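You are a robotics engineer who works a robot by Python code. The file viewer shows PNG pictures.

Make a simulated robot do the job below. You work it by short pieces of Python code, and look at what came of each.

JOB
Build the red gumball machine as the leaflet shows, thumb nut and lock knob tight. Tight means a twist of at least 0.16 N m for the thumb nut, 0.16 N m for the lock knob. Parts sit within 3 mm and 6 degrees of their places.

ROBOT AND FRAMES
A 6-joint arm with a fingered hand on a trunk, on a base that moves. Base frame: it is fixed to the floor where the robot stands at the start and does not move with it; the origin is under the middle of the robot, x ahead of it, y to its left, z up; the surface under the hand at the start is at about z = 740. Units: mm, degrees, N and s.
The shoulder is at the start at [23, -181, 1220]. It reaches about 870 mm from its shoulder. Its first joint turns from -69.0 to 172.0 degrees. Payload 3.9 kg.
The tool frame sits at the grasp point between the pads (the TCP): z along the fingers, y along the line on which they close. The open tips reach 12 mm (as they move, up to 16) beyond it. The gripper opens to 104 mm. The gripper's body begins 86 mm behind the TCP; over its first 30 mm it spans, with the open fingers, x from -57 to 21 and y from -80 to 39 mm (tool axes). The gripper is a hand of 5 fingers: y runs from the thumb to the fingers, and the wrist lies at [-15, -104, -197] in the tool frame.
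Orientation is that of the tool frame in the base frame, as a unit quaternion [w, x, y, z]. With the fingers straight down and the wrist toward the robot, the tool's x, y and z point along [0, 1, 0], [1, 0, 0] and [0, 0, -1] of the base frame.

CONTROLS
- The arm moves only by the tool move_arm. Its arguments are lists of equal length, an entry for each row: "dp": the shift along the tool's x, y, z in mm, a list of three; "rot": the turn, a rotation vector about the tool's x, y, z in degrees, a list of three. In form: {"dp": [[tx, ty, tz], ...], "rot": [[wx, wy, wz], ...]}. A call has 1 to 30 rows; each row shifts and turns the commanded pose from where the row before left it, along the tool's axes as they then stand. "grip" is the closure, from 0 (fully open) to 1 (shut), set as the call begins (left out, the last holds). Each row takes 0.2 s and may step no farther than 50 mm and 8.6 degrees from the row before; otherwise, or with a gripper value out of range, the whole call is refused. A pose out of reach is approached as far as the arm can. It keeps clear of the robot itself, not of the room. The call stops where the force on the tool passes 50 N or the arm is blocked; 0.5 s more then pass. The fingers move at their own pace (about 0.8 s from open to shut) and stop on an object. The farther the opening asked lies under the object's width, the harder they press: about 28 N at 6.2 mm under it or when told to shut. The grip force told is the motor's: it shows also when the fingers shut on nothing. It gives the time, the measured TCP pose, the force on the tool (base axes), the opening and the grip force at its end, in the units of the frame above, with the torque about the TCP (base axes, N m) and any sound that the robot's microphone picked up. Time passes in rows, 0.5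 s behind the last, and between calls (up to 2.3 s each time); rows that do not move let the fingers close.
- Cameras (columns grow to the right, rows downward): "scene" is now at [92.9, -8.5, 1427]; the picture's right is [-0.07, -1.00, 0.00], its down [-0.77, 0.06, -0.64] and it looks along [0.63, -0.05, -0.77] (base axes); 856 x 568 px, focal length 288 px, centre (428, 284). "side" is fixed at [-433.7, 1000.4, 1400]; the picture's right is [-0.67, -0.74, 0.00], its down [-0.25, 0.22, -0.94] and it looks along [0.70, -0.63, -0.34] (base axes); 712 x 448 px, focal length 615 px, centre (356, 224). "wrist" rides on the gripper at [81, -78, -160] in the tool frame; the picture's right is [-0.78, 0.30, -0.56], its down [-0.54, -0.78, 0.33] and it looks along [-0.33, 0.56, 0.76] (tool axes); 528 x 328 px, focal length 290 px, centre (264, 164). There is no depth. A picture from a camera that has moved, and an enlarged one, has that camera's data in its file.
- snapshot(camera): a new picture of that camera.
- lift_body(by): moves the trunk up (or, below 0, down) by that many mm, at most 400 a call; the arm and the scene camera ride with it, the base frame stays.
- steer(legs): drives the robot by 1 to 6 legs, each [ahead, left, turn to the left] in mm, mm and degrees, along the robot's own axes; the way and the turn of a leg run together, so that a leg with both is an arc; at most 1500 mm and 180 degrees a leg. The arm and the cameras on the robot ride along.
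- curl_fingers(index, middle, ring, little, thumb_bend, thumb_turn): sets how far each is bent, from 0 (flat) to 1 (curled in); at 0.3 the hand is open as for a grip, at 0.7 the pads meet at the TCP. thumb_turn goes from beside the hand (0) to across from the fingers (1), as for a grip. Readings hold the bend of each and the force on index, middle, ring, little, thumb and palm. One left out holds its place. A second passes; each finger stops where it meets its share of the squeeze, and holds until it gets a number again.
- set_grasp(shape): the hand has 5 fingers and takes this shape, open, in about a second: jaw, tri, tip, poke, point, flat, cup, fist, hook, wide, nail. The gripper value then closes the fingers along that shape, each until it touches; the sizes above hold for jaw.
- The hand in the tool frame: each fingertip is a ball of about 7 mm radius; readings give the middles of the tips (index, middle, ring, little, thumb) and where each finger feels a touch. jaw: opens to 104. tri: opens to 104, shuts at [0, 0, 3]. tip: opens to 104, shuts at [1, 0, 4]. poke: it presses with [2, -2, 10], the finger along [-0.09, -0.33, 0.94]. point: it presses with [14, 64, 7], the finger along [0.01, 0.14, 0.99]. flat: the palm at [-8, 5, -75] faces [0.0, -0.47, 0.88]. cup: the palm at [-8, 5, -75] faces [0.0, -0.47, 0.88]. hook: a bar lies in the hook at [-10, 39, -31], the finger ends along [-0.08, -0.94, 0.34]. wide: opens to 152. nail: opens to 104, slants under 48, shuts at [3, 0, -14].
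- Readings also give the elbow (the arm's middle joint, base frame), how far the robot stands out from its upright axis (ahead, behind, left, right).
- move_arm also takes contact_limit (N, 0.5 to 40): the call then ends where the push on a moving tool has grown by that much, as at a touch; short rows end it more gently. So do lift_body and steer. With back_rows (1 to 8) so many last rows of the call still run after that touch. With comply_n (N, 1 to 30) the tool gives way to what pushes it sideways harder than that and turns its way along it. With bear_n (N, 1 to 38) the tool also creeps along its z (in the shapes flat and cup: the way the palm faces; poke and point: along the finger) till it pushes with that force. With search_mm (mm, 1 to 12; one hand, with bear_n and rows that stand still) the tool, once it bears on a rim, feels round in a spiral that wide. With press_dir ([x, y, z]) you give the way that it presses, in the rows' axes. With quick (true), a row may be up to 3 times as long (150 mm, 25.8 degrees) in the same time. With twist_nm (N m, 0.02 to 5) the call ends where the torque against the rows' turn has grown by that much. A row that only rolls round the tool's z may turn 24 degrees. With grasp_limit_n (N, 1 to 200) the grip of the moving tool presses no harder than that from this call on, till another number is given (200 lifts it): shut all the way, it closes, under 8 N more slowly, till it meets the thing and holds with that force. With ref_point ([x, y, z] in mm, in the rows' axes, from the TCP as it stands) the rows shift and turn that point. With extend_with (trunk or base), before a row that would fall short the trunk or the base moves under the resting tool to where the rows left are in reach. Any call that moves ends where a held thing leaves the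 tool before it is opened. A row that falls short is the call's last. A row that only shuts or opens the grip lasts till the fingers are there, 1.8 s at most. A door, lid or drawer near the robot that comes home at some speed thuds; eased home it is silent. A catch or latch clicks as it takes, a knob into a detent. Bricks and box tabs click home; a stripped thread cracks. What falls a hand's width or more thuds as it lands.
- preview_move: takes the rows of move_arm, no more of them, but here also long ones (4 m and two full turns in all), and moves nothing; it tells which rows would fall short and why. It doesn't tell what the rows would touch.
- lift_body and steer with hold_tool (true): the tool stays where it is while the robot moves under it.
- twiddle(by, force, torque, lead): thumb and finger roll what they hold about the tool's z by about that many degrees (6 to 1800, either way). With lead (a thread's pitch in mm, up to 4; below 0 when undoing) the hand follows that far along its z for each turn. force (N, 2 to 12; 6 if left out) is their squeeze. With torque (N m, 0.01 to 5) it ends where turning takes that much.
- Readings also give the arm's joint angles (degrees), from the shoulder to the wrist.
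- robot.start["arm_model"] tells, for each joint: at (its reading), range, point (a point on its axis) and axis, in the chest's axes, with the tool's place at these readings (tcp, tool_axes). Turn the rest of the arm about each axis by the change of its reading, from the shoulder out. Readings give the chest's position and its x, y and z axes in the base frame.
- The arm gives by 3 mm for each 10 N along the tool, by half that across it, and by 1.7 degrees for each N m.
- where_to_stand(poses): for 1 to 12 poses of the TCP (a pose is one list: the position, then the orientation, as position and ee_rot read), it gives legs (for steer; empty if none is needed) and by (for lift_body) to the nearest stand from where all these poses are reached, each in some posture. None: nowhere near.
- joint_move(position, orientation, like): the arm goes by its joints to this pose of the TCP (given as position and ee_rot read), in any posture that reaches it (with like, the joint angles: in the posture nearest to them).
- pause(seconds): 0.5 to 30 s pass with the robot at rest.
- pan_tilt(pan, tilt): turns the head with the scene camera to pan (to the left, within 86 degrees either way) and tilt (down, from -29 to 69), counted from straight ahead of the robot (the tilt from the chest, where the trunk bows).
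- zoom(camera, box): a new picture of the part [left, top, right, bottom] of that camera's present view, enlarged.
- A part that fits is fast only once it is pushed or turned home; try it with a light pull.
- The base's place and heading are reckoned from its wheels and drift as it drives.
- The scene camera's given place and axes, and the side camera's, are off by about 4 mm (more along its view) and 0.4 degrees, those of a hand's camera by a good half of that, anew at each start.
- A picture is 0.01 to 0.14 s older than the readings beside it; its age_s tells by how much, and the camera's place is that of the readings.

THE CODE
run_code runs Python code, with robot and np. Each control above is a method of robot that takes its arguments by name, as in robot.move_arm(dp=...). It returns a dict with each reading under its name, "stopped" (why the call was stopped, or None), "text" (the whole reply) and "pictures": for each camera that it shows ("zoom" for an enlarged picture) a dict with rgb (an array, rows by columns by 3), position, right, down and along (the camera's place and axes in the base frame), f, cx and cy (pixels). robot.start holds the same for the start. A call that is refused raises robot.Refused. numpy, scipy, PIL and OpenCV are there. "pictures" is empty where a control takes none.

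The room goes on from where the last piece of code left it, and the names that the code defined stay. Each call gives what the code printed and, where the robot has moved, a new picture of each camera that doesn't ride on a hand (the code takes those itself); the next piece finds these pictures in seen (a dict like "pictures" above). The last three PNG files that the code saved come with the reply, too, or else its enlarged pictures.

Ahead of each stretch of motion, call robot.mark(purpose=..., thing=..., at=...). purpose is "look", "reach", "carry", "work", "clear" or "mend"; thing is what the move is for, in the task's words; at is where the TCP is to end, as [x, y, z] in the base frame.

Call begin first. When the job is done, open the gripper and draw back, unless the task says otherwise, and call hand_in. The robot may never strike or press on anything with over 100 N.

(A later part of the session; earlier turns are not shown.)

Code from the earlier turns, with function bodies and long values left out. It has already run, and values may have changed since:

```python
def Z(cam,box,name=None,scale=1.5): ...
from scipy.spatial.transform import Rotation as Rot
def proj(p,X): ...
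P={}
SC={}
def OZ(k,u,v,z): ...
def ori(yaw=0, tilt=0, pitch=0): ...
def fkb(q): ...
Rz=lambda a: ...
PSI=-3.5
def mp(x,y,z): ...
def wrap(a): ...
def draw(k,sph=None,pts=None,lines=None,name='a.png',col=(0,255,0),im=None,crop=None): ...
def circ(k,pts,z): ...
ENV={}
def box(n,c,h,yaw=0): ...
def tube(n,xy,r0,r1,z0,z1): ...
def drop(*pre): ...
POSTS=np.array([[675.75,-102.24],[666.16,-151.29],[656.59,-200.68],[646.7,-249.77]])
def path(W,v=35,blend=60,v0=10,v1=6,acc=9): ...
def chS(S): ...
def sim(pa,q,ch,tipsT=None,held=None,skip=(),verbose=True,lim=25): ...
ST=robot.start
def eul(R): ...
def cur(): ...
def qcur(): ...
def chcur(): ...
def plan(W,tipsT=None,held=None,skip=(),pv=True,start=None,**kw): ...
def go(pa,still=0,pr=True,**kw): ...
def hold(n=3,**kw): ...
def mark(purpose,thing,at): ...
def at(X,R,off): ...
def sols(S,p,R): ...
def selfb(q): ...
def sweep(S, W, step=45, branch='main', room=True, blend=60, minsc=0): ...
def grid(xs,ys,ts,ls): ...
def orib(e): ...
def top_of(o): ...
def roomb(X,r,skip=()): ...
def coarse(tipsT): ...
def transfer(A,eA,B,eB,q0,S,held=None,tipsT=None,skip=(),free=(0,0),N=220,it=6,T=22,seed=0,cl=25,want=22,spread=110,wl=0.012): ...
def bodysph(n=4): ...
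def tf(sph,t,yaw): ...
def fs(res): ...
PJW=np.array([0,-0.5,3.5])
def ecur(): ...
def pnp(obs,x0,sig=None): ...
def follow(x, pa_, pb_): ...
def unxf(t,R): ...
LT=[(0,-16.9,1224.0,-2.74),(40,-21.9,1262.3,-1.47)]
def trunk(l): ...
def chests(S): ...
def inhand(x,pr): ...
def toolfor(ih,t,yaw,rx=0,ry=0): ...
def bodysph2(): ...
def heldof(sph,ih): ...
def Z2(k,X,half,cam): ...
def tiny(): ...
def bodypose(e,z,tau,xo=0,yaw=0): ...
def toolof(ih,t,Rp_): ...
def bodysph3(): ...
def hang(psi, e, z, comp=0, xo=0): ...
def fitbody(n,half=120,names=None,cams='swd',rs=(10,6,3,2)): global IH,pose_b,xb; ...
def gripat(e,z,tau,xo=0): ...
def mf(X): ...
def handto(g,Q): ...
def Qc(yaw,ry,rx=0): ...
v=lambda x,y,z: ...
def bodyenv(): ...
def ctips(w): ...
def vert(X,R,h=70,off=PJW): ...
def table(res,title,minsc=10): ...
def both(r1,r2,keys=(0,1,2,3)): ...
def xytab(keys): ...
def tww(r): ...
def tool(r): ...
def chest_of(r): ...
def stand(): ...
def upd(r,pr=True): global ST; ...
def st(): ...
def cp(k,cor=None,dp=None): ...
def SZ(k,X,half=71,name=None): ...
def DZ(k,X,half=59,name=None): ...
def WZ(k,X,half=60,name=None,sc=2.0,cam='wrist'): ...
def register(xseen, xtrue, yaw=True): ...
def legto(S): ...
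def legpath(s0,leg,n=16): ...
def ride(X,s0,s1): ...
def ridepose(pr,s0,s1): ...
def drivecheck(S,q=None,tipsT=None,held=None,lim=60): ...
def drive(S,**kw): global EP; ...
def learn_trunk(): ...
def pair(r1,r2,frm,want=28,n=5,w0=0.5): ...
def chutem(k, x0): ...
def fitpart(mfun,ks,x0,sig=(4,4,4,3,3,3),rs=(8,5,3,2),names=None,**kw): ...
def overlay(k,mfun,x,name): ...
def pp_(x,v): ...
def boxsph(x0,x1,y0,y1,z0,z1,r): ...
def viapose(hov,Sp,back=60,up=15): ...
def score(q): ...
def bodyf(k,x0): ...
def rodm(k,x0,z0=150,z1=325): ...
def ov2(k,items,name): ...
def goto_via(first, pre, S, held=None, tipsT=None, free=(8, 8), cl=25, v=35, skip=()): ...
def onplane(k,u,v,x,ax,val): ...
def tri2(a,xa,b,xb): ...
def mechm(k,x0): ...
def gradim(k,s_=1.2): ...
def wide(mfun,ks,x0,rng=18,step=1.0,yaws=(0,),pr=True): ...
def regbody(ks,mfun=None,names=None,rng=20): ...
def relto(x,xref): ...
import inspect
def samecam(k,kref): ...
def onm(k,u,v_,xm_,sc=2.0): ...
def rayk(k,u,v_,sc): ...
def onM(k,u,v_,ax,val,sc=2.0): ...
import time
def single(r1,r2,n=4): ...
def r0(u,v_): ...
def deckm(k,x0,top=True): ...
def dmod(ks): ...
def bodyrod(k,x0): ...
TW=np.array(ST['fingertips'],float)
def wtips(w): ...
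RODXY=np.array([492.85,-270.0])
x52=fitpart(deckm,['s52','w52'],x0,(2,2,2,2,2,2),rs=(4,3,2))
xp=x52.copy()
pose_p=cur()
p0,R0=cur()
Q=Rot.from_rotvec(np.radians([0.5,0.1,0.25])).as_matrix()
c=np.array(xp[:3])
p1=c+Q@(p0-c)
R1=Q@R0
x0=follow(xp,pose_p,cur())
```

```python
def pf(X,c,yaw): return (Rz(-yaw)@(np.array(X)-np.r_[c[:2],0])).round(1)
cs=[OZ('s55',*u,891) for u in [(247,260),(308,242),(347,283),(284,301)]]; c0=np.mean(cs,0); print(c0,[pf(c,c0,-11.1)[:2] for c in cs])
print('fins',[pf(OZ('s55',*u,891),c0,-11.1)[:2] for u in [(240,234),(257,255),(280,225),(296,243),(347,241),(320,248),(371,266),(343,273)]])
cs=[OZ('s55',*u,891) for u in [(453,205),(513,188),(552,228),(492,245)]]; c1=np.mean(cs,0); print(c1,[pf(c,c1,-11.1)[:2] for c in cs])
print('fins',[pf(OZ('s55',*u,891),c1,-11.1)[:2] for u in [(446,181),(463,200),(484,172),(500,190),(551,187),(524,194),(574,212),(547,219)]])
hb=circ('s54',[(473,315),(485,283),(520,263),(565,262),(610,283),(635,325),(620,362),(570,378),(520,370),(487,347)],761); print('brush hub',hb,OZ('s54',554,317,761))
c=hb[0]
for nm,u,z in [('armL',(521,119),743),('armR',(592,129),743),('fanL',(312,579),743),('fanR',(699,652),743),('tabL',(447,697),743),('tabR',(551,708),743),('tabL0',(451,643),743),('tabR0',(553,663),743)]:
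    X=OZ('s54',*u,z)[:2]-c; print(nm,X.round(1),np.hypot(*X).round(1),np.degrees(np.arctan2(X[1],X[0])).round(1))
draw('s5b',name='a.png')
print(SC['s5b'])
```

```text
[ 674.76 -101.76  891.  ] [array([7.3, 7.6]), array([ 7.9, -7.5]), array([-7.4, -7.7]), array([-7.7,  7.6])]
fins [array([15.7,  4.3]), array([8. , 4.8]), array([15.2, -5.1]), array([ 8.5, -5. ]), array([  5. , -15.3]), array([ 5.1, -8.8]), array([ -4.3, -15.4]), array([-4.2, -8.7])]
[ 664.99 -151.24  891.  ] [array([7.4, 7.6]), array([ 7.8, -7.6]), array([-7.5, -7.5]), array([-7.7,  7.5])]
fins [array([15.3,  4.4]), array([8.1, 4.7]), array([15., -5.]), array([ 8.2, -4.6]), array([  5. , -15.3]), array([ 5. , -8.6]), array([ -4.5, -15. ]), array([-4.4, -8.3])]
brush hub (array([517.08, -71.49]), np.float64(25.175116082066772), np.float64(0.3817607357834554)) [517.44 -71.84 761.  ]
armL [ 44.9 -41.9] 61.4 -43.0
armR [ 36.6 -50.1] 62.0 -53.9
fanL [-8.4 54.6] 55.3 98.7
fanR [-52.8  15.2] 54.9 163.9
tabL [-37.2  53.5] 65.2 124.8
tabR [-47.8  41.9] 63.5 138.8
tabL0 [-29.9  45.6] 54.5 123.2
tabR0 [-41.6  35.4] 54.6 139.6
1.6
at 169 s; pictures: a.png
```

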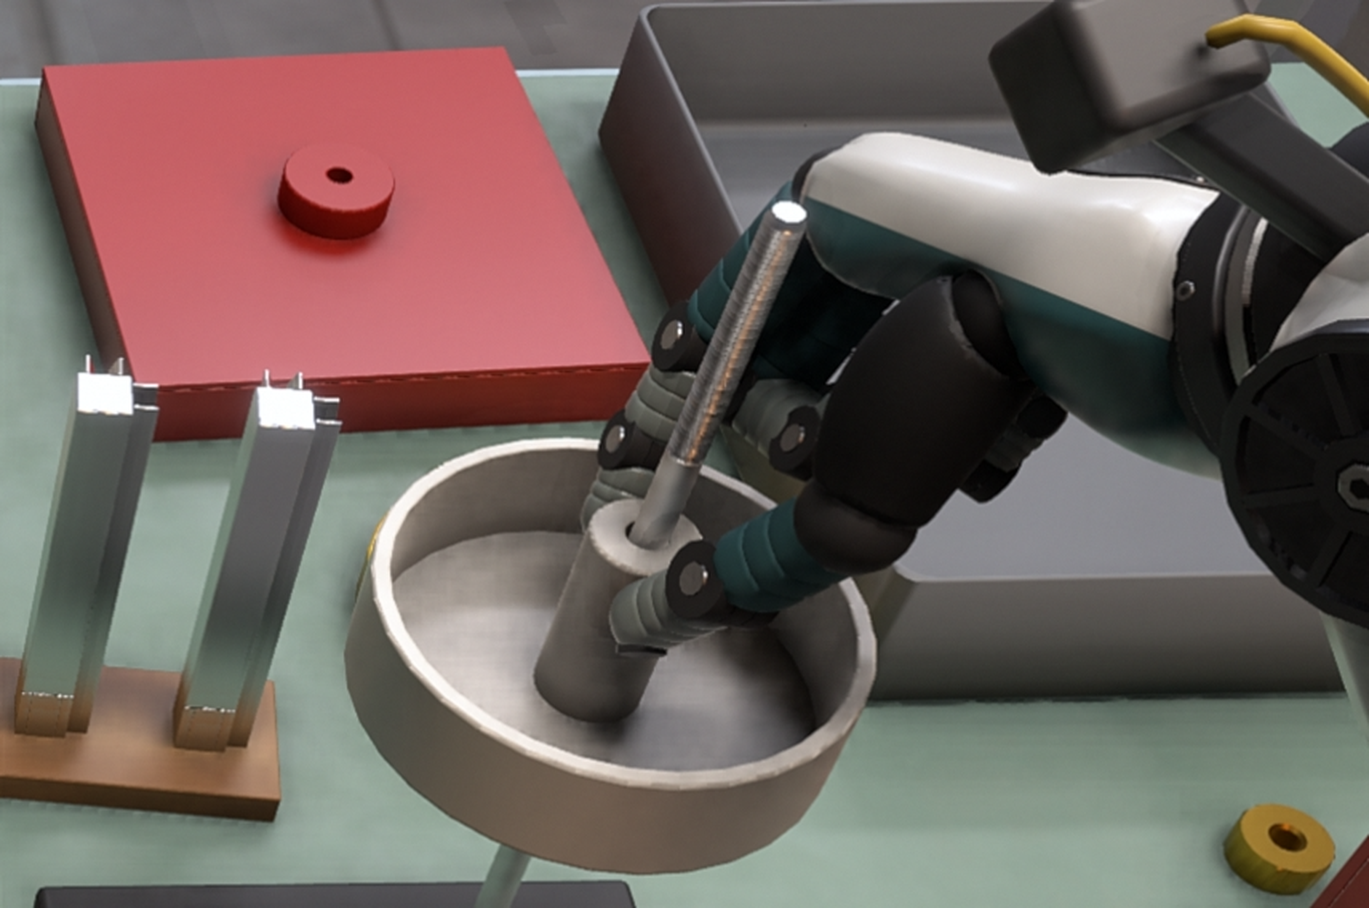

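```python
drop('body','mech','chute','cup','deck')
box('body',mp(0,0,815),[80,80,60],PSI); box('bodyfront',mp(-100,0,815),[20,42,50],PSI); box('deck',mp(0,0,877.3),[90,90,2.7],PSI); tube('deckring',mp(0,0,0),57.5,62.6,880,914)
for i in range(4): box('deckpeg%d'%i,mp(0,0,889)+Rz(PSI+90*i)@[78.5,78.5,0],[4,4,9],PSI)
g=grid(np.arange(-75,76,25),np.arange(-320,241,40),np.arange(-40,61,10),[0,40,98]); print(len(g))
key=lambda S:[tuple(s_) for s_ in S]
def scv(g,W,**kw):
    r=sweep(g,W,**kw); d_=dict(zip(key(r[0]),r[1])); return np.array([d_.get(k,0) for k in key(g)])
t0=time.time()
YW=np.arange(-150,121,15)
WP={y:scv(g,vert([692,-372,767],ori(y,26,0),90)) for y in YW}
MP={y:scv(g,vert([*RODXY,907],ori(y,26,0),220)) for y in YW}
BP={y:scv(g,vert([517,-71.5,753],ori(y,26,0),90)) for y in YW}
print(time.time()-t0)
CORN={'FL':(-1,1,0),'FR':(-1,-1,90),'BR':(1,-1,180),'BL':(1,1,-90)}
PP={(i,m):scv(g,vert([*POSTS[i],879],ori(-11.1+90*m,0,0),60)) for i in (0,3) for m in (-2,-1,0,1)}
PC={(c,m):scv(g,vert(mp(78.5*a,78.5*b,1009),ori(PSI+90*m,0,0),50)) for c,(a,b,_) in CORN.items() for m in (-2,-1,0,1)}
print(time.time()-t0)
for m in (-2,-1,0,1): print(m,[int(PP[i,m].max()) for i in (0,3)],[int(PC[c,m].max()) for c in CORN])
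```

```text
3201
29.75777769088745
41.09770345687866
-2 [7, 11] [16, 10, 0, 10]
-1 [15, 24] [12, 24, 24, 19]
0 [49, 0] [30, 37, 41, 38]
1 [31, 40] [28, 28, 32, 35]
at 169 s; pictures: none, as the robot has not moved
```

```python
t0=time.time()
TL=(-25,0,25,45)
PP={(i,m,t):scv(g,vert([*POSTS[i],879],ori(-11.1+90*m,t,0),50)) for i in range(4) for m in (-2,-1,0,1) for t in TL}
print(time.time()-t0)
```

```text
30.071938276290894
at 169 s; pictures: none, as the robot has not moved
```

```python
t0=time.time()
PC={(c,m,t):scv(g,vert(mp(78.5*a,78.5*b,1009),ori(PSI+90*m,t,0),40)) for c,(a,b,_) in CORN.items() for m in (-2,-1,0,1) for t in TL}
print(time.time()-t0)
import itertools
def wm(m): return (m+2)%4-2
PB={}
for i in range(4):
    for c,(a,b,rot) in CORN.items():
        opts=[(m,t) for m in (-2,-1,0,1) for t in TL]
        A_=np.array([np.minimum(PP[i,m,t],PC[c,wm(m+rot//90),t]) for m,t in opts]); PB[i,c]=(A_.max(0),[opts[j] for j in A_.argmax(0)])
perms=list(itertools.permutations(CORN))
PS=np.array([np.min([PB[i,c][0] for i,c in enumerate(pm)],0) for pm in perms]); psc=PS.max(0)
bsc=np.max([np.minimum(BP[y],MP[y+45]) for y in YW if y+45 in MP],0)
wsc=np.minimum(np.max([WP[y] for y in YW],0),np.max([MP[y] for y in YW],0))
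for nm,sc_ in (('posts',psc),('wheel+brush',np.minimum(bsc,wsc)),('all',np.minimum(psc,np.minimum(bsc,wsc)))):
    print(nm)
    for j in np.argsort(-sc_)[:6]: print('  ',g[j],'%.0f %.0f %.0f'%(wsc[j],bsc[j],psc[j]),[(c,PB[i,c][1][j],int(PB[i,c][0][j])) for i,c in enumerate(perms[PS[:,j].argmax()])])
```

```text
25.130293130874634
posts
   [-25.  80.  20.  98.] 0 0 4 [('FR', (0, 25), 4), ('BR', (1, -25), 5), ('FL', (0, -25), 3), ('BL', (0, 45), 8)]
   [ 75. 200.   0.  98.] 0 2 4 [('BR', (1, -25), 5), ('BL', (1, -25), 21), ('FR', (0, 0), 10), ('FL', (-1, 45), 3)]
   [ -50. -320.   50.   98.] 16 0 4 [('BL', (0, 45), 5), ('FL', (1, 0), 3), ('FR', (1, 0), 4), ('BR', (-1, 25), 11)]
   [ 75. 160.   0.  98.] 0 1 3 [('BR', (1, -25), 6), ('BL', (1, -25), 6), ('FR', (0, 0), 8), ('FL', (0, -25), 2)]
   [  25. -280.   40.    0.] 17 0 2 [('BL', (1, -25), 1), ('BR', (-1, 45), 5), ('FL', (1, 25), 11), ('FR', (1, 0), 5)]
   [50.  0. 10. 98.] 6 0 2 [('FL', (1, 0), 9), ('FR', (0, 25), 7), ('BR', (-1, 0), 6), ('BL', (1, 0), 1)]
wheel+brush
   [ -75. -320.  -40.    0.] 0 0 0 [('FL', (-2, -25), 0), ('FR', (-2, -25), 0), ('BR', (-2, -25), 0), ('BL', (-2, -25), 0)]
   [ -75. -320.  -40.   40.] 0 0 0 [('FL', (-2, -25), 0), ('FR', (-2, -25), 0), ('BR', (-2, -25), 0), ('BL', (-2, -25), 0)]
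   [ -75. -320.  -40.   98.] 0 0 0 [('FL', (-2, -25), 0), ('FR', (-2, -25), 0), ('BR', (-2, -25), 0), ('BL', (-2, -25), 0)]
   [ -75. -320.  -30.    0.] 0 0 0 [('FL', (-2, -25), 0), ('FR', (-2, -25), 0), ('BR', (-2, -25), 0), ('BL', (-2, -25), 0)]
   [ -75. -320.  -30.   40.] 0 0 0 [('FL', (-2, -25), 0), ('FR', (-2, -25), 0), ('BR', (-2, -25), 0), ('BL', (-2, -25), 0)]
   [ -75. -320.  -30.   98.] 0 0 0 [('FL', (-2, -25), 0), ('FR', (-2, -25), 0), ('BR', (-2, -25), 0), ('BL', (-2, -25), 0)]
all
   [ -75. -320.  -40.    0.] 0 0 0 [('FL', (-2, -25), 0), ('FR', (-2, -25), 0), ('BR', (-2, -25), 0), ('BL', (-2, -25), 0)]
   [ -75. -320.  -40.   40.] 0 0 0 [('FL', (-2, -25), 0), ('FR', (-2, -25), 0), ('BR', (-2, -25), 0), ('BL', (-2, -25), 0)]
   [ -75. -320.  -40.   98.] 0 0 0 [('FL', (-2, -25), 0), ('FR', (-2, -25), 0), ('BR', (-2, -25), 0), ('BL', (-2, -25), 0)]
   [ -75. -320.  -30.    0.] 0 0 0 [('FL', (-2, -25), 0), ('FR', (-2, -25), 0), ('BR', (-2, -25), 0), ('BL', (-2, -25), 0)]
   [ -75. -320.  -30.   40.] 0 0 0 [('FL', (-2, -25), 0), ('FR', (-2, -25), 0), ('BR', (-2, -25), 0), ('BL', (-2, -25), 0)]
   [ -75. -320.  -30.   98.] 0 0 0 [('FL', (-2, -25), 0), ('FR', (-2, -25), 0), ('BR', (-2, -25), 0), ('BL', (-2, -25), 0)]
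at 169 s; pictures: none, as the robot has not moved
```

```python
def top(nm,sc_,n=3): print(nm,int((sc_>15).sum()),[(tuple(g[j].astype(int).tolist()),int(sc_[j])) for j in np.argsort(-sc_)[:n]])
for y in YW[::2]:
    top('W%d'%y,WP[y],2); top('   M%d'%y,MP[y],2); top('   B%d'%y,BP[y],2)
top('wheel',wsc,8); top('brush',bsc,8)
```

```text
W-150 0 [((-75, -320, -40, 0), 0), ((-75, -320, -40, 40), 0)]
   M-150 0 [((75, 240, -30, 98), 4), ((25, 240, -30, 0), 2)]
   B-150 0 [((-50, 200, 60, 98), 12), ((-25, 200, 60, 98), 12)]
W-120 0 [((-75, -320, -40, 0), 0), ((-75, -320, -40, 40), 0)]
   M-120 6 [((-25, 240, -20, 98), 17), ((-50, 240, -20, 40), 17)]
   B-120 3 [((-50, 240, 20, 98), 18), ((-75, 240, 10, 40), 17)]
W-90 0 [((-75, -320, -40, 0), 0), ((-75, -320, -40, 40), 0)]
   M-90 29 [((-75, 240, -10, 98), 26), ((-75, 200, -10, 98), 23)]
   B-90 67 [((-75, 240, 30, 98), 31), ((-50, 240, 30, 98), 29)]
W-60 0 [((-75, -320, -40, 0), 0), ((-75, -320, -40, 40), 0)]
   M-60 100 [((-25, 240, 0, 98), 31), ((-75, 240, -10, 98), 31)]
   B-60 217 [((-50, 200, 30, 98), 44), ((-75, 200, 30, 98), 44)]
W-30 0 [((25, -40, 10, 98), 6), ((50, 80, 30, 98), 5)]
   M-30 229 [((-50, 240, 0, 98), 39), ((50, 240, -10, 98), 39)]
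   B-30 326 [((-75, 240, 10, 98), 24), ((-75, 40, 50, 98), 24)]
W0 344 [((50, -80, 10, 40), 33), ((50, -120, 20, 98), 33)]
   M0 222 [((-75, 0, 10, 98), 34), ((0, 80, 0, 98), 34)]
   B0 0 [((-75, -320, -40, 0), 0), ((-75, -320, -40, 40), 0)]
W30 119 [((50, -280, 30, 40), 51), ((50, -280, 30, 0), 49)]
   M30 128 [((-75, -120, 20, 98), 33), ((-25, 0, 10, 98), 31)]
   B30 0 [((-75, -320, -40, 0), 0), ((-75, -320, -40, 40), 0)]
W60 16 [((50, -320, 40, 0), 38), ((50, -280, 40, 0), 35)]
   M60 73 [((-50, -320, 40, 98), 31), ((-50, -320, 40, 40), 29)]
   B60 0 [((-75, -320, -40, 0), 0), ((-75, -320, -40, 40), 0)]
W90 0 [((50, -320, 60, 0), 11), ((75, 240, 40, 0), 0)]
   M90 19 [((25, -280, 40, 98), 25), ((50, -320, 40, 98), 21)]
   B90 0 [((-75, -320, -40, 0), 0), ((-75, -320, -40, 40), 0)]
W120 0 [((-75, -320, -40, 0), 0), ((-75, -320, -40, 40), 0)]
   M120 0 [((25, -280, 50, 98), 13), ((50, -320, 50, 98), 12)]
   B120 0 [((-75, -320, -40, 0), 0), ((-75, -320, -40, 40), 0)]
wheel 137 [((-50, -320, 40, 40), 29), ((0, -320, 40, 98), 28), ((0, -320, 40, 40), 26), ((-50, -320, 40, 0), 25), ((25, -280, 40, 98), 25), ((-50, -240, 30, 0), 25), ((25, -160, 20, 98), 25), ((-50, -200, 30, 40), 24)]
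brush 17 [((-75, 240, 10, 40), 23), ((-50, 200, 10, 98), 22), ((-50, 200, 10, 40), 22), ((-75, 240, 10, 0), 21), ((50, 240, 0, 40), 20), ((-75, 200, 10, 40), 16), ((-50, 200, 10, 0), 16), ((50, 240, 0, 98), 16)]
at 169 s; pictures: none, as the robot has not moved
```

```python
g=grid(np.arange(-75,101,25),np.arange(-360,441,40),np.arange(-40,61,10),[40,98,130]); print(len(g)); KG=key(g); IX={k:i for i,k in enumerate(KG)}
def scv(g_,W,**kw):
    r=sweep(g_,W,step=75,**kw); o=np.zeros(len(g)); 
    if len(r[0]): o[[IX[k] for k in key(r[0])]]=r[1]
    return o
def both2(W1,W2):
    a=scv(g,W1)
    return np.minimum(a,scv(g[a>3],W2)) if (a>3).any() else a*0
t0=time.time()
BO={}
for y in (-105,-90,-75,-60,-45,-30,-15):
    for t in (26,40):
        for pt in (-12,0,12):
            BO[y,t,pt]=both2(vert([517,-71.5,753],ori(y,t,pt),80),vert([*RODXY,926],ori(y+45,t,pt),190))
print(time.time()-t0)
A_=np.array(list(BO.values())); bsc=A_.max(0); bo=[list(BO)[j] for j in A_.argmax(0)]
for j in np.argsort(-bsc)[:8]: print(g[j],int(bsc[j]),bo[j])
print((bsc>12).sum()); m=(g[:,1]<=80); 
for j in np.argsort(-bsc*m)[:6]: print(g[j],int(bsc[j]),bo[j])
```

```text
4554
35.271334171295166
[-25. 440.   0.  40.] 32 (-105, 26, 0)
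[ 25. 440.   0.  40.] 29 (-105, 26, -12)
[-25. 400.   0.  40.] 28 (-105, 26, -12)
[  0. 440.   0.  40.] 28 (-105, 26, 0)
[ 25. 400.   0. 130.] 28 (-105, 26, -12)
[  0. 400.   0.  98.] 28 (-105, 26, -12)
[  0. 400.   0.  40.] 27 (-105, 26, -12)
[-50. 400.   0.  40.] 27 (-105, 26, 0)
178
[-75.  80.  20. 130.] 9 (-30, 26, -12)
[ 75. 440.  10.  40.] 0 (-105, 26, -12)
[ 75. 440.  10.  98.] 0 (-105, 26, -12)
[ 75. 440.  10. 130.] 0 (-105, 26, -12)
[ 75. 440.  20.  40.] 0 (-105, 26, -12)
[ 75. 440.  20.  98.] 0 (-105, 26, -12)
at 169 s; pictures: none, as the robot has not moved
```

```python
draw('s_post',name='a.png'); print(SC['s_post'])
```

```text
1.6
at 169 s; pictures: a.png
```

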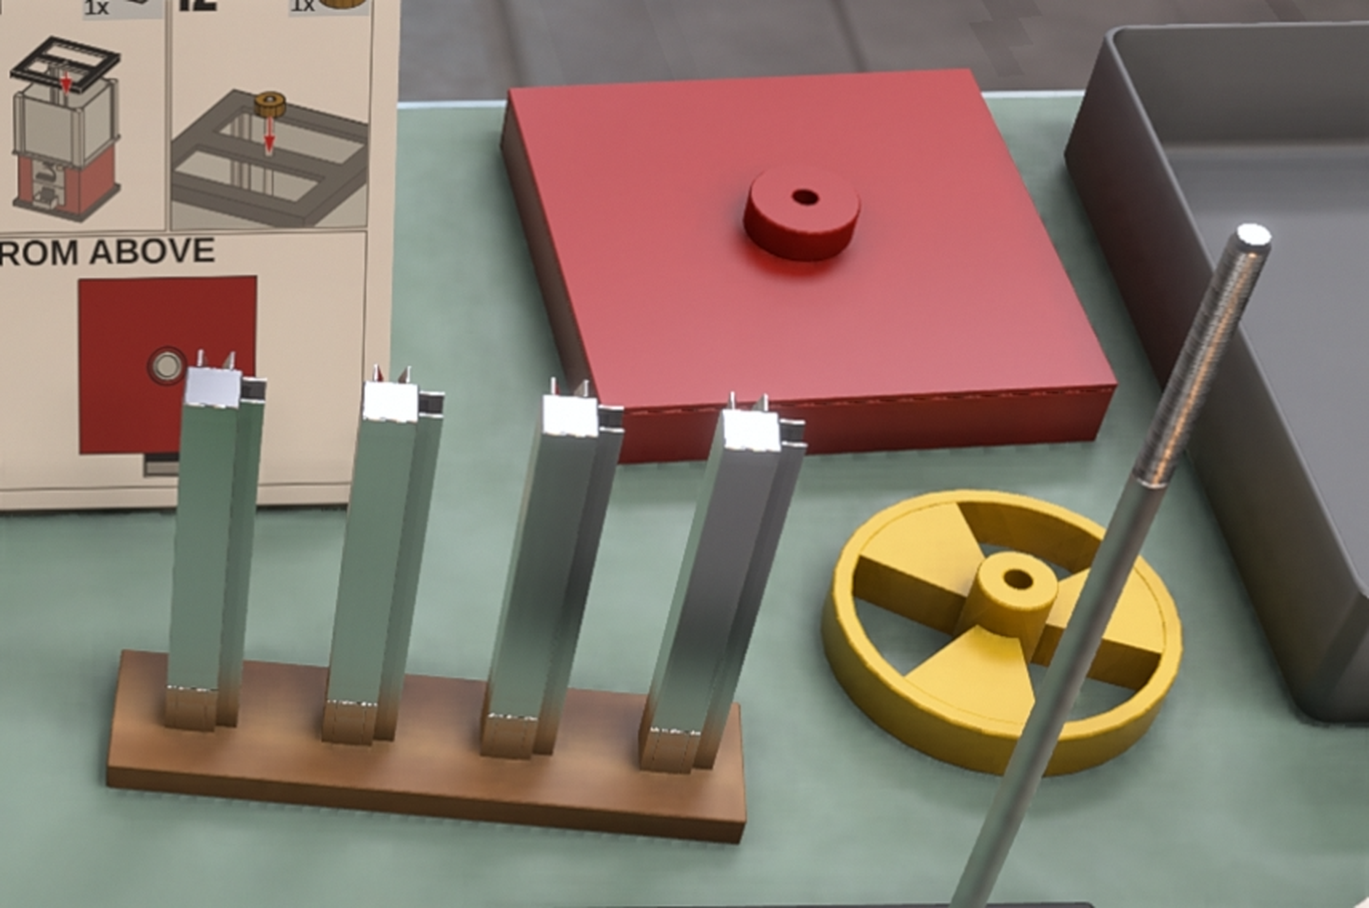

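```python
cw=circ('s_post',[(833,590),(850,540),(890,505),(960,489),(1030,497),(1090,522),(1160,580),(1181,630),(1165,680),(1100,727),(950,712),(870,660)],758); print(cw, OZ('s_post',1018,579,773.3))
c=cw[0]
for u in [(957,504),(860,555),(908,677),(1035,703),(1163,653),(1090,568),(983,560),(972,593),(978,625),(1020,639)]:
    X=OZ('s_post',*u,758)[:2]-c; print(u,np.hypot(*X).round(1),np.degrees(np.arctan2(X[1],X[0])).round(1))
```

```text
(array([ 694.93, -372.62]), np.float64(109.9275204520395), np.float64(1.000297617693029)) [ 692.75 -371.86  773.3 ]
(957, 504) 48.1 2.7
(860, 555) 49.4 57.2
(908, 677) 49.5 124.7
(1035, 703) 42.3 175.5
(1163, 653) 50.8 -118.5
(1090, 568) 36.5 -65.7
(983, 560) 21.4 3.3
(972, 593) 11.5 54.0
(978, 625) 13.8 123.2
(1020, 639) 14.7 -178.9
at 169 s; pictures: none, as the robot has not moved
```

```python
t0=time.time()
WO={}
for y in (-15,0,15,30,45):
    for t in (26,40):
        for pt in (-12,0,12):
            WO[y,t,pt]=both2(vert([693,-372,767],ori(y,t,pt),80),vert([*RODXY,907],ori(y+26.5,t,pt),215))
print(time.time()-t0)
A_=np.array(list(WO.values())); wsc=A_.max(0); wo=[list(WO)[j] for j in A_.argmax(0)]
for j in np.argsort(-wsc)[:6]: print(g[j],int(wsc[j]),wo[j])
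for ymin in (-160,-80,-40,0,40,80):
    m=g[:,1]>=ymin; j=np.argmax(wsc*m); print(ymin,g[j],int(wsc[j]),wo[j])
```

```text
20.00008273124695
[ -25. -360.   40.   40.] 23 (30, 26, 0)
[  50. -360.   40.   40.] 22 (45, 40, 0)
[   0. -360.   40.   40.] 22 (45, 26, 12)
[  25. -360.   40.   40.] 22 (30, 40, -12)
[ -50. -360.   40.   40.] 22 (0, 40, -12)
[  25. -320.   30.   40.] 21 (45, 26, 12)
-160 [  50. -120.   10.   40.] 18 (15, 26, 0)
-80 [ 25. -80.  10.  40.] 18 (0, 26, 0)
-40 [ 50. -40.   0.  40.] 15 (-15, 26, 0)
0 [ 75.   0. -10.  40.] 11 (-15, 26, 12)
40 [ -75. -360.  -40.   40.] 0 (-15, 26, -12)
80 [ -75. -360.  -40.   40.] 0 (-15, 26, -12)
at 169 s; pictures: none, as the robot has not moved
```

```python
t0=time.time()
OPT=[(t,pt) for t in (-25,0,25,45) for pt in (-15,0,15)]
g_all=g; gs=g[g[:,3]>=98]
PC={(c,m,o):scv(gs,vert(mp(78.5*a,78.5*b,1009),ori(PSI+90*m,*o),40)) for c,(a,b,_) in CORN.items() for m in (-2,-1,0,1) for o in OPT}
print(time.time()-t0)
```

```text
78.11078548431396
at 169 s; pictures: none, as the robot has not moved
```

```python
t0=time.time()
PP={(i,m,o):scv(gs,vert([*POSTS[i],879],ori(-11.1+90*m,*o),50)) for i in range(4) for m in (-2,-1,0,1) for o in OPT}
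print(time.time()-t0)
PB={}
opts=[(m,o) for m in (-2,-1,0,1) for o in OPT]
for i in range(4):
    for c,(a,b,rot) in CORN.items():
        A_=np.array([np.minimum(PP[i,m,o],PC[c,wm(m+rot//90),o]) for m,o in opts]); PB[i,c]=(A_.max(0),[opts[j] for j in A_.argmax(0)])
PS=np.array([np.min([PB[i,c][0] for i,c in enumerate(pm)],0) for pm in perms]); psc=PS.max(0)
for j in np.argsort(-psc)[:8]: print('  ',g[j],'%.0f %.0f %.0f'%(wsc[j],bsc[j],psc[j]),[(c,PB[i,c][1][j],int(PB[i,c][0][j])) for i,c in enumerate(perms[PS[:,j].argmax()])])
for c in CORN:
    for i in range(4):
        j=PB[i,c][0].argmax(); print(c,i,int((PB[i,c][0]>15).sum()),g[j],int(PB[i,c][0][j]),PB[i,c][1][j])
```

```text
79.59966349601746
   [  50. -320.   50.  130.] 0 0 11 [('BR', (0, (0, -15)), 11), ('FL', (1, (25, 0)), 11), ('FR', (1, (0, 15)), 13), ('BL', (1, (25, -15)), 17)]
   [ 75. 160.   0. 130.] 0 0 9 [('FL', (0, (0, -15)), 9), ('BR', (1, (-25, 0)), 11), ('BL', (1, (-25, -15)), 13), ('FR', (0, (0, -15)), 9)]
   [   0. -200.   30.  130.] 0 0 8 [('FR', (0, (25, -15)), 15), ('BL', (1, (-25, -15)), 8), ('FL', (1, (0, 15)), 9), ('BR', (-1, (0, -15)), 9)]
   [  50. -240.   40.   98.] 0 0 8 [('BR', (-1, (25, -15)), 10), ('FR', (1, (0, 15)), 7), ('FL', (1, (25, 0)), 8), ('BL', (1, (25, -15)), 11)]
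   [   0. -240.   30.  130.] 8 0 8 [('FR', (0, (25, -15)), 15), ('BL', (1, (-25, -15)), 10), ('FL', (1, (0, 15)), 10), ('BR', (-1, (0, -15)), 7)]
   [   0. -120.   30.  130.] 0 0 8 [('BL', (1, (0, 0)), 15), ('FL', (1, (0, -15)), 7), ('BR', (-1, (0, -15)), 10), ('FR', (0, (45, -15)), 10)]
   [-25. -80.  30.  98.] 0 0 8 [('BL', (1, (0, 0)), 13), ('FL', (1, (0, -15)), 9), ('BR', (-1, (0, -15)), 9), ('FR', (0, (45, -15)), 7)]
   [   0. -320.   40.  130.] 12 0 7 [('FR', (0, (25, -15)), 9), ('BL', (1, (-25, -15)), 7), ('FL', (1, (0, 15)), 10), ('BR', (-1, (0, -15)), 9)]
FL 0 70 [ 75. 280. -20.  98.] 24 (0, (25, 15))
FL 1 58 [ 75. 320. -20.  98.] 24 (0, (0, 15))
FL 2 60 [ 75. 240. -20. 130.] 19 (0, (0, 15))
FL 3 77 [   0. -360.   50.   98.] 21 (1, (25, 0))
FR 0 59 [ -50. -240.   30.   98.] 23 (0, (25, 0))
FR 1 59 [  0. 200.   0.  98.] 25 (-1, (45, -15))
FR 2 94 [  0. 200.   0.  98.] 26 (-1, (45, -15))
FR 3 63 [ 75. 200. -10.  98.] 27 (-1, (25, -15))
BR 0 8 [   0. -160.   40.  130.] 17 (-1, (25, -15))
BR 1 5 [  25. -240.   40.  130.] 16 (-1, (25, -15))
BR 2 11 [  25. -280.   40.  130.] 18 (0, (-25, -15))
BR 3 8 [ 50. 160.  20. 130.] 16 (-1, (0, -15))
BL 0 403 [  0. 200.  20. 130.] 34 (1, (-25, 0))
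BL 1 270 [ 75. 320.  10. 130.] 27 (1, (-25, -15))
BL 2 194 [ -50. -240.   50.  130.] 25 (1, (0, 15))
BL 3 148 [ -75. -280.   50.  130.] 28 (1, (0, 15))
at 169 s; pictures: none, as the robot has not moved
```

```python
g=grid(np.arange(-20,81,20),np.arange(-260,21,35),np.arange(0,36,5),[0,40,70,98]); print(len(g)); KG=key(g); IX={k:i for i,k in enumerate(KG)}
def scv(g_,W,step=45,**kw):
    r=sweep(g_,W,step=step,**kw); o=np.zeros(len(g)); 
    if len(r[0]): o[[IX[k] for k in key(r[0])]]=r[1]
    return o
t0=time.time(); WO={}
for y in (-10,0,10,20,30):
    for t in (26,33):
        for pt in (0,8):
            WO[y,t,pt]=both2(vert([693,-372,767],ori(y,t,pt),80),vert([*RODXY,907],ori(y+26.5,t,pt),212))
print(time.time()-t0)
A_=np.array(list(WO.values())); wsc=A_.max(0); wo=[list(WO)[j] for j in A_.argmax(0)]
for ymin in (-260,-160,-120,-85,-50,-15):
    m=g[:,1]>=ymin
    for j in np.argsort(-wsc*m)[:2]:
        y,t,pt=wo[j]; r1=sweep(g[j:j+1],vert([693,-372,767],ori(y,t,pt),80)); r2=sweep(g[j:j+1],vert([*RODXY,907],ori(y+26.5,t,pt),212)); print(ymin,g[j],wo[j],fs(r1),'|',fs(r2))
```

```text
1440
11.640435695648193
-260 [   0. -260.   25.    0.] (30, 33, 8) 25 [ 29.  37.  62.  77. -67. -18.] [ 37.  32.  37.  78. -63. -38.] | 25 [ 30.  52. 119.  98. -86.  21.] [  6.  40. 111.  84. -76.  -3.]
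-260 [   0. -260.   30.    0.] (30, 33, 0) 29 [ 26.  43.  63.  76. -70. -11.] [ 34.  37.  41.  75. -66. -28.] | 24 [ 28.  62. 119. 102. -86.  26.] [  3.  49. 113.  85. -74.   5.]
-160 [   0. -155.   20.    0.] (20, 26, 0) 24 [ 33.  37.  60.  63. -70. -12.] [ 40.  32.  36.  64. -62. -29.] | 23 [ 28.  64. 119.  99. -87.  22.] [  1.  52. 115.  81. -73.   4.]
-160 [   0. -120.   15.    0.] (10, 26, 0) 24 [ 35.  33.  59.  56. -67.  -6.] [ 41.  29.  36.  59. -58. -22.] | 23 [ 29.  60. 120.  93. -89.  28.] [  2.  48. 116.  75. -73.   9.]
-120 [   0. -120.   15.    0.] (10, 26, 0) 24 [ 35.  33.  59.  56. -67.  -6.] [ 41.  29.  36.  59. -58. -22.] | 23 [ 29.  60. 120.  93. -89.  28.] [  2.  48. 116.  75. -73.   9.]
-120 [   0. -120.   10.    0.] (10, 26, 8) 24 [ 35.  28.  60.  57. -62. -12.] [ 42.  25.  36.  63. -53. -31.] | 22 [ 31.  50. 121.  88. -88.  23.] [  5.  39. 114.  73. -73.   0.]
-85 [ 60. -85.   5.   0.] (10, 33, 0) 24 [ 35.  28.  60.  62. -73.  -9.] [ 42.  25.  36.  63. -64. -27.] | 22 [ 31.  53. 121. 100. -93.  27.] [  5.  41. 115.  82. -82.   4.]
-85 [ 60. -50.   0.   0.] (10, 26, 8) 25 [ 36.  25.  60.  59. -68. -19.] [ 42.  22.  37.  63. -59. -37.] | 22 [ 31.  52. 121.  97. -90.  17.] [  5.  40. 115.  80. -78.  -7.]
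-50 [ 60. -50.   0.   0.] (10, 26, 8) 25 [ 36.  25.  60.  59. -68. -19.] [ 42.  22.  37.  63. -59. -37.] | 22 [ 31.  52. 121.  97. -90.  17.] [  5.  40. 115.  80. -78.  -7.]
-50 [ 60. -50.   5.   0.] (10, 26, 0) 27 [ 36.  30.  61.  57. -73. -12.] [ 41.  26.  39.  59. -63. -27.] | 21 [ 30.  61. 121. 101. -91.  22.] [  2.  49. 117.  81. -77.   1.]
-15 [ 40. -15.   0.   0.] (-10, 33, 8) 23 [ 33.  26.  62.  55. -56.  -1.] [ 39.  23.  39.  64. -47. -20.] | 21 [ 20.  68. 123.  96. -67.  29.] [ -2.  49. 115.  80. -59.   8.]
-15 [ 20. -15.   5.   0.] (-10, 26, 0) 20 [ 38.  28.  57.  45. -62.   5.] [ 44.  25.  32.  50. -49. -11.] | 22 [ 25.  66. 121.  90. -82.  34.] [ -1.  52. 116.  71. -66.  18.]
at 169 s; pictures: none, as the robot has not moved
```

```python
S7=np.array([52,-50,3,0.]); 
p0,R0=cur(); e0=eul(R0); hx=Rz(e0[0])@[0,1,0]
first=[(p0+[0,0,38]-8*hx,R0,20),(p0+[0,0,70]-45*hx,R0)]
Rw=ori(10,26,0); hovW=(at([693,-372,767+75],Rw,PJW),Rw)
for pre in [(np.array([300,-560,1010.]),ori(-40,26,0)),(np.array([310,-640,1010.]),ori(-60,26,0)),(np.array([290,-720,1000.]),ori(-80,26,0))]:
    pa=goto_via(first,pre,S7,tipsT=TW,skip=('deck',))
    q=sim(pa,qcur(),chcur(),verbose=False)['q']
    W2=transfer(pre[0],eul(pre[1]),hovW[0],[10,26,0],q,S7,tipsT=ctips(60),spread=70)
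    print()
```

```text
via [ 393.01   40.74 1010.  ] [-33.77  26.     0.  ]
transfer: margin -39 clear 66 len 690 end [ -56.   79.  144.  -19. -100.  135.]
rows 27 err 326.9 dq 55 |q6| 81 self 38 marg [  8.  65.   0. 124.   0.   9.] end [-45.  68. 144.  23. -85. 108.] {'arm': {}, 'hand': {'rod': 21.4, 'body': 22.4}}
leg [ -99.8 -563.7   -6.2] base to table 36 {'table': 59.8, 'base': 51.2, 'basestep': 52.0, 'body': 20.5, 'bodyfront': -15.2, 'deck': 21.2, 'deckring': 53.5, 'deckpeg1': 30.5, 'deckpeg2': 42.5}
transfer: margin -61 clear 39 len 619 end [ 41.  26.  52.  54. -72. -16.]

via [ 411.63  -37.7  1010.  ] [-53.77  26.     0.  ]
transfer: margin -40 clear 60 len 578 end [ -47.   79.  139.   -6. -108.  140.]
rows 23 err 362.3 dq 29 |q6| 55 self 66 marg [ 10.  67.   0. 126.   0.  11.] end [-46.  59. 143. -35. -55. 150.] {'arm': {}, 'hand': {'rod': 21.4, 'body': 22.4}}
leg [ -99.8 -563.7   -6.2] base to table 36 {'rod': 2.6, 'deckring': 41.8}
transfer: margin -73 clear 52 len 709 end [  45.   31.   26. -115.   65.  139.]

via [ 400.42 -119.4  1000.  ] [-73.77  26.     0.  ]
transfer: margin -40 clear 27 len 476 end [ -18.   74.  115.   20. -108.  125.]
rows 19 err 408.0 dq 37 |q6| 81 self 175 marg [48. 52.  0. 89.  0. 15.] end [  -8.   73.  144.   69. -115.  145.] {'arm': {}, 'hand': {'rod': 21.4, 'body': 22.4}}
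leg [ -99.8 -563.7   -6.2] base to table 36 {'rod': -0.4, 'body': 42.1, 'bodyfront': 38.4, 'deck': 31.7, 'deckring': 47.2, 'deckpeg1': 26.8, 'deckpeg2': 40.2}
transfer: margin -72 clear 50 len 826 end [ 41.  26.  52.  54. -72. -16.]
at 169 s; pictures: none, as the robot has not moved
```

```python
def jplan(qa,Sa,qb,Sb,tipsA=None,tipsB=None,held=None,skip=(),cl=35,want=15,N=260,it=14,T=12,seed=0,liftfirst=False,wl=0.012,level=None,q0v=None):
    rng=np.random.default_rng(seed); qa=np.array(qa,float); qb=np.array(qb,float); Sa=np.array(Sa,float); Sb=np.array(Sb,float)
    spA=coarse(ST['fingertips'] if tipsA is None else tipsA); spB=spA if tipsB is None else coarse(tipsB)
    if held is not None: spA=np.vstack([spA,held]); spB=np.vstack([spB,held])
    S1=np.r_[Sa[:3],Sb[3] if liftfirst else Sa[3]]; S2=np.r_[Sb[:3],S1[3]]
    th=np.radians(wrap(Sb[2]-Sa[2])); D=Rz(-Sa[2])[:2,:2]@(Sb[:2]-Sa[:2]); A_=np.eye(2) if abs(th)<1e-4 else np.array([[np.sin(th),-(1-np.cos(th))],[1-np.cos(th),np.sin(th)]])/th
    n=int(np.clip((np.linalg.norm(D)+12*abs(np.degrees(th)))/35,4,26)); L=legpath(S1,[*np.linalg.solve(A_,D),np.degrees(th)],n); L=np.c_[L[:,:3],np.full(len(L),S1[3])]
    L=np.vstack([np.linspace(Sa,S1,3),L,np.linspace(S2,Sb,3)]); CH=[chS(s_) for s_ in L]
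    def ev(q,ch,sp,pre=None):
        p,R,_,_=pre[0] if pre else fkb(q); s_,X=pre[1] if pre else score(q); c,cR=ch
        Y=np.concatenate([X,np.einsum('nij,kj->nki',R,sp[:,:3])+p[:,None]],1)@cR.T+c
        return s_,roomb(Y.reshape(-1,3),np.tile(np.r_[[52]*5,sp[:,3]],len(q)),skip).reshape(len(q),-1).min(1),p@cR.T+c,cR@R
    def bez(a,c,b,u): return ((1-u)**2)[None,:,None]*a[:,None]+(2*u*(1-u))[None,:,None]*c[:,None]+(u*u)[None,:,None]*b[:,None]
    mu=np.r_[np.zeros(6),0.5,np.zeros(12)]; sg=np.r_[[22]*6,0.3,[12]*12]; bs=-1e9; bx=None; u=np.linspace(0,1,T)
    def curves(x,u):
        n=len(x); qv=qa+(qb-qa)*x[:,6:7]+x[:,:6]; a=np.tile(qa,(n,1)); b=np.tile(qb,(n,1))
        return qv,bez(a,(a+qv)/2+x[:,7:13],qv,u),bez(qv,(b+qv)/2+x[:,13:19],b,u)
    for i in range(it):
        x=mu+sg*rng.standard_normal((N,19)); x[0]=mu
        if bx is not None: x[1]=bx
        qv,Q1,Q2=curves(x,u); pen=np.zeros(N); Ln=np.zeros(N); mm=np.full(N,99.); cc=np.full(N,999.)
        for Q,ch,sp,end in ((Q1,CH[0],spA,0),(Q2,CH[-1],spB,-1)):
            s_,c_,p,R=ev(Q.reshape(-1,6),ch,sp); s_=s_.reshape(N,T); c_=c_.reshape(N,T); p=p.reshape(N,T,3); R=R.reshape(N,T,3,3)
            dp=np.linalg.norm(np.diff(p,axis=1),axis=2); ang=np.degrees(np.arccos(np.clip((np.einsum('ntij,ntij->nt',R[:,1:],R[:,:-1])-1)/2,-1,1)))
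            dist=np.linalg.norm(p-p[:,[end]],axis=2); creq=np.minimum(cl,c_[:,[end]]+0.25*dist); mreq=np.minimum(want,s_[:,[end]]+0.05*dist)
            pen+=np.minimum(s_-mreq,0).min(1)+0.3*np.minimum(s_-mreq,0).mean(1)+np.minimum(c_-creq,0).min(1); Ln+=dp.sum(1)+3*ang.sum(1); mm=np.minimum(mm,s_.min(1)); cc=np.minimum(cc,np.where(dist>60,c_,999).min(1))
            if level is not None: pen-=0.5*np.maximum(np.degrees(np.arccos(np.clip(R[:,:,2]@level,-1,1)))-8,0).max(1)
        pre=(fkb(qv),score(qv)); cr=np.min([ev(qv,ch,spA,pre)[1] for ch in CH],0); pen+=np.minimum(cr-cl-15,0)
        sc=pen-wl*Ln; o=np.argsort(-sc)[:N//10]; mu=x[o].mean(0); sg=0.8*x[o].std(0)+0.25*sg
        if sc[o[0]]>bs: bs=sc[o[0]]; bx=x[o[0]]; info=(pen[o[0]],mm[o[0]],cc[o[0]],cr[o[0]],Ln[o[0]])
    qv,Q1,Q2=curves(bx[None],np.linspace(0,1,12)); out=[]
    for Q,ch in ((Q1[0],CH[0]),(Q2[0],CH[-1])):
        p,R,_,_=fkb(Q); out.append([(a@ch[1].T+ch[0],ch[1]@b,200) for a,b in zip(p,R)])
    print('jplan pen %.1f margin %.0f clear %.0f ride %.0f len %.0f'%info,'qv',qv[0].round(),'via',out[0][-1][0].round(),eul(out[0][-1][1]).round())
    return out[0],qv[0],out[1]
def qat(S,pr,near=None):
    Q=sols(S,*pr); Q=Q[(Q[:,4]<0)&(Q[:,1]<100)&(Q[:,2]>0)]
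    if near is not None: Q=Q[np.argsort(np.abs(Q-near).sum(1))]
    return Q[0].astype(float)
qa=sim(path([cur()]+first),qcur(),chcur(),TW,skip=('deck',))['q']; qb=qat(S7,hovW); print(qa,qb)
t0=time.time()
for seed in (0,1): W1,qv,W2=jplan(qa,stand(),qb,S7,TW,ctips(60),seed=seed); print(time.time()-t0)
```

```text
rows 5 err 0.0 dq 12 |q6| 81 self 194 marg [ 62.  69.  32. 129.  16.  16.] end [ -4.  78.  74.  35. -98. 156.] {'arm': {}, 'hand': {'rod': 21.4, 'body': 22.4}}
[ -4.16  77.88  74.07  35.35 -98.28 156.29] [ 41.  26.  52.  54. -72. -16.]
jplan pen 0.0 margin 12 clear 50 ride 55 len 1214 qv [ 29.  60.  82.  61. -92.  74.] via [ 676.   57. 1032.] [-54.  30. -29.]
5.6540210247039795
jplan pen -0.0 margin 12 clear 35 ride 52 len 1208 qv [ 26.  59.  90.  54. -89.  58.] via [ 675.   71. 1029.] [-40.  23. -15.]
11.765906572341919
at 169 s; pictures: none, as the robot has not moved
```

```python
pa=plan([first[0],(*first[1][:2],30)]+W1[1:],tipsT=TW,pv=False,v=42,v0=8,skip=('deck',))
o=sim(pa,qcur(),chcur(),verbose=False); drivecheck(S7,o['q'],TW,lim=90)
print(pa[0][::2].round().T)
pa2=path(W2); o2=sim(pa2,o['q'],chS(S7),ctips(60),lim=50); print(pa2[0][::2].round().T)
```

```text
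rows 23 err 0.0 dq 23 |q6| 81 self 194 marg [ 63.  69.  32. 111.  16.  16.] end [ 33.  59.  89.  53. -90.  57.] {'arm': {}, 'hand': {'rod': 21.4, 'body': 22.4}}
leg [ -99.8 -563.7   -6.2] base to table 36 {'rod': 60.5}
[[ 491.  488.  484.  542.  581.  612.  634.  650.  660.  668.  673.  675.]
 [-272. -265. -221. -168. -108.  -52.   -3.   37.   66.   81.   80.   73.]
 [ 906.  937.  979.  990.  990.  997. 1009. 1022. 1032. 1038. 1036. 1030.]]
rows 14 err 0.0 dq 8 |q6| 72 self 115 marg [ 92.  49.  50. 109.  26. 114.] end [ 41.  26.  52.  54. -72. -16.] {'arm': {}, 'hand': {}}
[[ 584.  593.  611.  632.  657.  680.  690.  691.]
 [-560. -549. -529. -505. -476. -436. -397. -377.]
 [1029. 1020. 1001.  977.  943.  898.  858.  840.]]
at 169 s; pictures: none, as the robot has not moved
```

```python
a=chS(stand()); b=chcur(); print(a[0],b[0],Rot.from_matrix(a[1].T@b[1]).as_rotvec(degrees=True))
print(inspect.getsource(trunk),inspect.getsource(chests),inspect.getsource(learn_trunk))
print(sim(pa,qcur(),chcur(),verbose=False)['Q'][:9].round())
```

```text
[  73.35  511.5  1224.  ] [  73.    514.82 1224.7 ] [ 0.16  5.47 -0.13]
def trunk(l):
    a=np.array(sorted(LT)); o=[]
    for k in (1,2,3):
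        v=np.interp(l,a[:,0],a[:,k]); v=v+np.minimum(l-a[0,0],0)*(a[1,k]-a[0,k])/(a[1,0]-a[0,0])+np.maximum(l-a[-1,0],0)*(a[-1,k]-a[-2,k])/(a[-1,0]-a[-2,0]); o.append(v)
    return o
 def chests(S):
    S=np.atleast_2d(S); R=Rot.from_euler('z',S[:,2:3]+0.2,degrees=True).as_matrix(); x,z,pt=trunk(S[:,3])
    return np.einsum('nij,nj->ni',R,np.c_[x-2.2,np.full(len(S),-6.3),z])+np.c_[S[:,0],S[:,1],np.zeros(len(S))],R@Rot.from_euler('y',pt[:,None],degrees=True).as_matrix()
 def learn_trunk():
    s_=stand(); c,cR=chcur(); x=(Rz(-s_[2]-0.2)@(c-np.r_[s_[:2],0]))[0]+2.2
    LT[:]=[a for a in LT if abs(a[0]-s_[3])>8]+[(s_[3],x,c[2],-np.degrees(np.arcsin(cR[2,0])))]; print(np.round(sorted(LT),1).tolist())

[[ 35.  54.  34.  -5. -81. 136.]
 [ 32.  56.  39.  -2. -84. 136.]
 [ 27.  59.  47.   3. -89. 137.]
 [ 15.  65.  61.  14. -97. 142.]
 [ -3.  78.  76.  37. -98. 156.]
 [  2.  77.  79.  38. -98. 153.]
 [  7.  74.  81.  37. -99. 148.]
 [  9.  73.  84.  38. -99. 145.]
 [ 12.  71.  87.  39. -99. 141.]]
at 169 s; pictures: none, as the robot has not moved
```

```python
LT[:]=[(l,x,z,-p) for l,x,z,p in LT]; learn_trunk()
a=chS(stand()); b=chcur(); print(a[0]-b[0],Rot.from_matrix(a[1].T@b[1]).as_rotvec(degrees=True))
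g=grid(np.arange(0,81,20),np.arange(-155,21,35),np.arange(-5,26,5),[0,40,70]); print(len(g)); KG=key(g); IX={k:i for i,k in enumerate(KG)}
WO={}
for y in (-10,0,10,20):
    for t in (26,33):
        for pt in (0,8):
            WO[y,t,pt]=both2(vert([693,-372,767],ori(y,t,pt),80),vert([*RODXY,907],ori(y+26.5,t,pt),212))
A_=np.array(list(WO.values())); wsc=A_.max(0); wo=[list(WO)[j] for j in A_.argmax(0)]
for ymin in (-160,-85,-50,-15):
    m=(g[:,1]>=ymin)&(g[:,3]==0)
    for j in np.argsort(-wsc*m)[:2]:
        y,t,pt=wo[j]; r1=sweep(g[j:j+1],vert([693,-372,767],ori(y,t,pt),80)); r2=sweep(g[j:j+1],vert([*RODXY,907],ori(y+26.5,t,pt),212)); print(ymin,g[j],wo[j],fs(r1),'|',fs(r2))
```

```text
[[0.0, -16.7, 1224.7, 2.7], [40.0, -21.9, 1262.3, 1.5], [99.0, -29.4, 1323.4, -0.2]]
[ 0.55 -3.29  0.  ] [ 0.16 -0.   -0.12]
504
-160 [   0. -155.   15.    0.] (20, 26, 8) 24 [ 39.  32.  60.  64. -66. -18.] [ 46.  28.  36.  68. -58. -37.] | 24 [ 36.  54. 120.  95. -87.  18.] [ 11.  43. 114.  80. -74.  -4.]
-160 [   0. -155.   20.    0.] (20, 26, 0) 26 [ 38.  37.  60.  63. -71. -12.] [ 45.  33.  38.  64. -63. -28.] | 23 [ 34.  63. 119.  99. -88.  23.] [  7.  52. 115.  82. -73.   4.]
-85 [ 60. -50.   0.   0.] (10, 26, 8) 26 [ 42.  25.  61.  59. -68. -18.] [ 47.  22.  38.  63. -59. -35.] | 22 [ 37.  52. 121.  97. -90.  17.] [ 11.  41. 115.  81. -78.  -6.]
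-85 [ 60. -85.   5.   0.] (20, 26, 8) 28 [ 40.  29.  62.  65. -72. -23.] [ 45.  26.  40.  67. -65. -40.] | 22 [ 36.  55. 121. 103. -89.  13.] [ 10.  43. 116.  86. -78. -10.]
-50 [ 60. -50.   0.   0.] (10, 26, 8) 26 [ 42.  25.  61.  59. -68. -18.] [ 47.  22.  38.  63. -59. -35.] | 22 [ 37.  52. 121.  97. -90.  17.] [ 11.  41. 115.  81. -78.  -6.]
-50 [ 40. -50.   5.   0.] (10, 26, 8) 22 [ 41.  30.  59.  62. -66. -18.] [ 48.  27.  34.  67. -58. -37.] | 23 [ 31.  65. 120. 102. -79.  15.] [  6.  51. 114.  86. -68.  -6.]
-15 [ 60. -15.  -5.   0.] (0, 26, 8) 22 [ 44.  20.  58.  51. -64. -13.] [ 51.  18.  34.  58. -53. -31.] | 22 [ 38.  46. 121.  89. -93.  21.] [ 13.  37. 114.  74. -78.  -3.]
-15 [ 20. -15.   5.   0.] (-10, 26, 0) 21 [ 43.  28.  57.  45. -62.   5.] [ 49.  25.  34.  49. -50. -10.] | 22 [ 31.  66. 121.  90. -83.  34.] [  5.  53. 116.  71. -66.  18.]
at 169 s; pictures: none, as the robot has not moved
```

```python
qa=sim(path([cur()]+first),qcur(),chcur(),TW,skip=('deck',))['q']; qb=qat(S7,hovW); print(qa,qb)
W1,qv,W2=jplan(qa,stand(),qb,S7,TW,ctips(60),seed=1)
pa=plan([first[0],(*first[1][:2],30)]+W1[1:],tipsT=TW,pv=False,v=38,v0=7,acc=6,skip=('deck',))
o=sim(pa,qcur(),chcur(),verbose=False); drivecheck(S7,o['q'],TW,lim=90)
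pa2=path(W2); o2=sim(pa2,o['q'],chS(S7),ctips(60),lim=50)
```

```text
rows 5 err 0.0 dq 12 |q6| 81 self 194 marg [ 62.  69.  32. 129.  16.  16.] end [ -4.  78.  74.  35. -98. 156.] {'arm': {}, 'hand': {'rod': 21.4, 'body': 22.4}}
[ -4.16  77.88  74.07  35.35 -98.28 156.29] [ 47.  26.  53.  54. -73. -16.]
jplan pen 0.0 margin 12 clear 40 ride 53 len 1194 qv [ 26.  64.  90.  58. -82.  78.] via [ 683.   54. 1027.] [-54.  31. -20.]
rows 23 err 0.0 dq 15 |q6| 81 self 194 marg [ 64.  70.  32. 107.  16.  19.] end [ 27.  63.  89.  57. -83.  77.] {'arm': {}, 'hand': {'rod': 21.4, 'body': 22.4}}
leg [ -99.8 -563.7   -6.2] base to table 36 {'rod': 55.3}
rows 16 err 0.0 dq 7 |q6| 73 self 131 marg [ 92.  49.  51. 106.  32.  94.] end [ 47.  26.  53.  54. -73. -16.] {'arm': {}, 'hand': {}}
at 169 s; pictures: none, as the robot has not moved
```

```python
mark('clear','deck',first[-1][0])
r=hold(1,grip=0.0)
r=go(pa)
DZ('d56',mp(0,0,875),half=55,name='d56.png'); SZ('s56',mp(0,0,875),half=60)
mark('reach','yellow wheel',[693,-372,767])
drive(S7)
r=upd(robot.set_grasp(shape='tri'))
```

```text
t 169.9 p [ 491.8 -273.1  907.7] ytp [-151.    31.7    1.1] F [-0.1, -0.2, 0.0] M [0.0, -0.01, -0.03] w 152.1 ff [0.0, 0.0, 0.1, 0.1, 0.1, 0.0]  {'mean force': [0.09, 0.7, -2.05]}
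t 176.0 p [ 682.8   53.4 1031. ] ytp [-53.3  31.4 -20.4] F [-0.1, 0.8, 0.3] M [0.01, 0.01, 0.01] w 152.1 ff [0.0, 0.0, 0.0, 0.0, 0.1, 0.1]  
t 180.8 p [ 586.3 -582.7 1030.6] ytp [-59.8  31.5 -20.4] F [0.7, 0.0, -0.2] M [0.0, -0.01, -0.01] w 152.1 ff [0.1, 0.0, 0.1, 0.0, 0.0, 0.1]  
stand [ 49.6 -50.4   2.9   1. ]
t 181.7 p [ 586.2 -582.5 1030.8] ytp [-59.8  31.5 -20.4] F [0.1, -0.2, -0.5] M [0.01, -0.01, 0.0] w 97.0 ff [0.0, 0.1, 0.0, 0.0, 0.1, 0.0]
at 182 s; pictures: scene, side, d56.png
```

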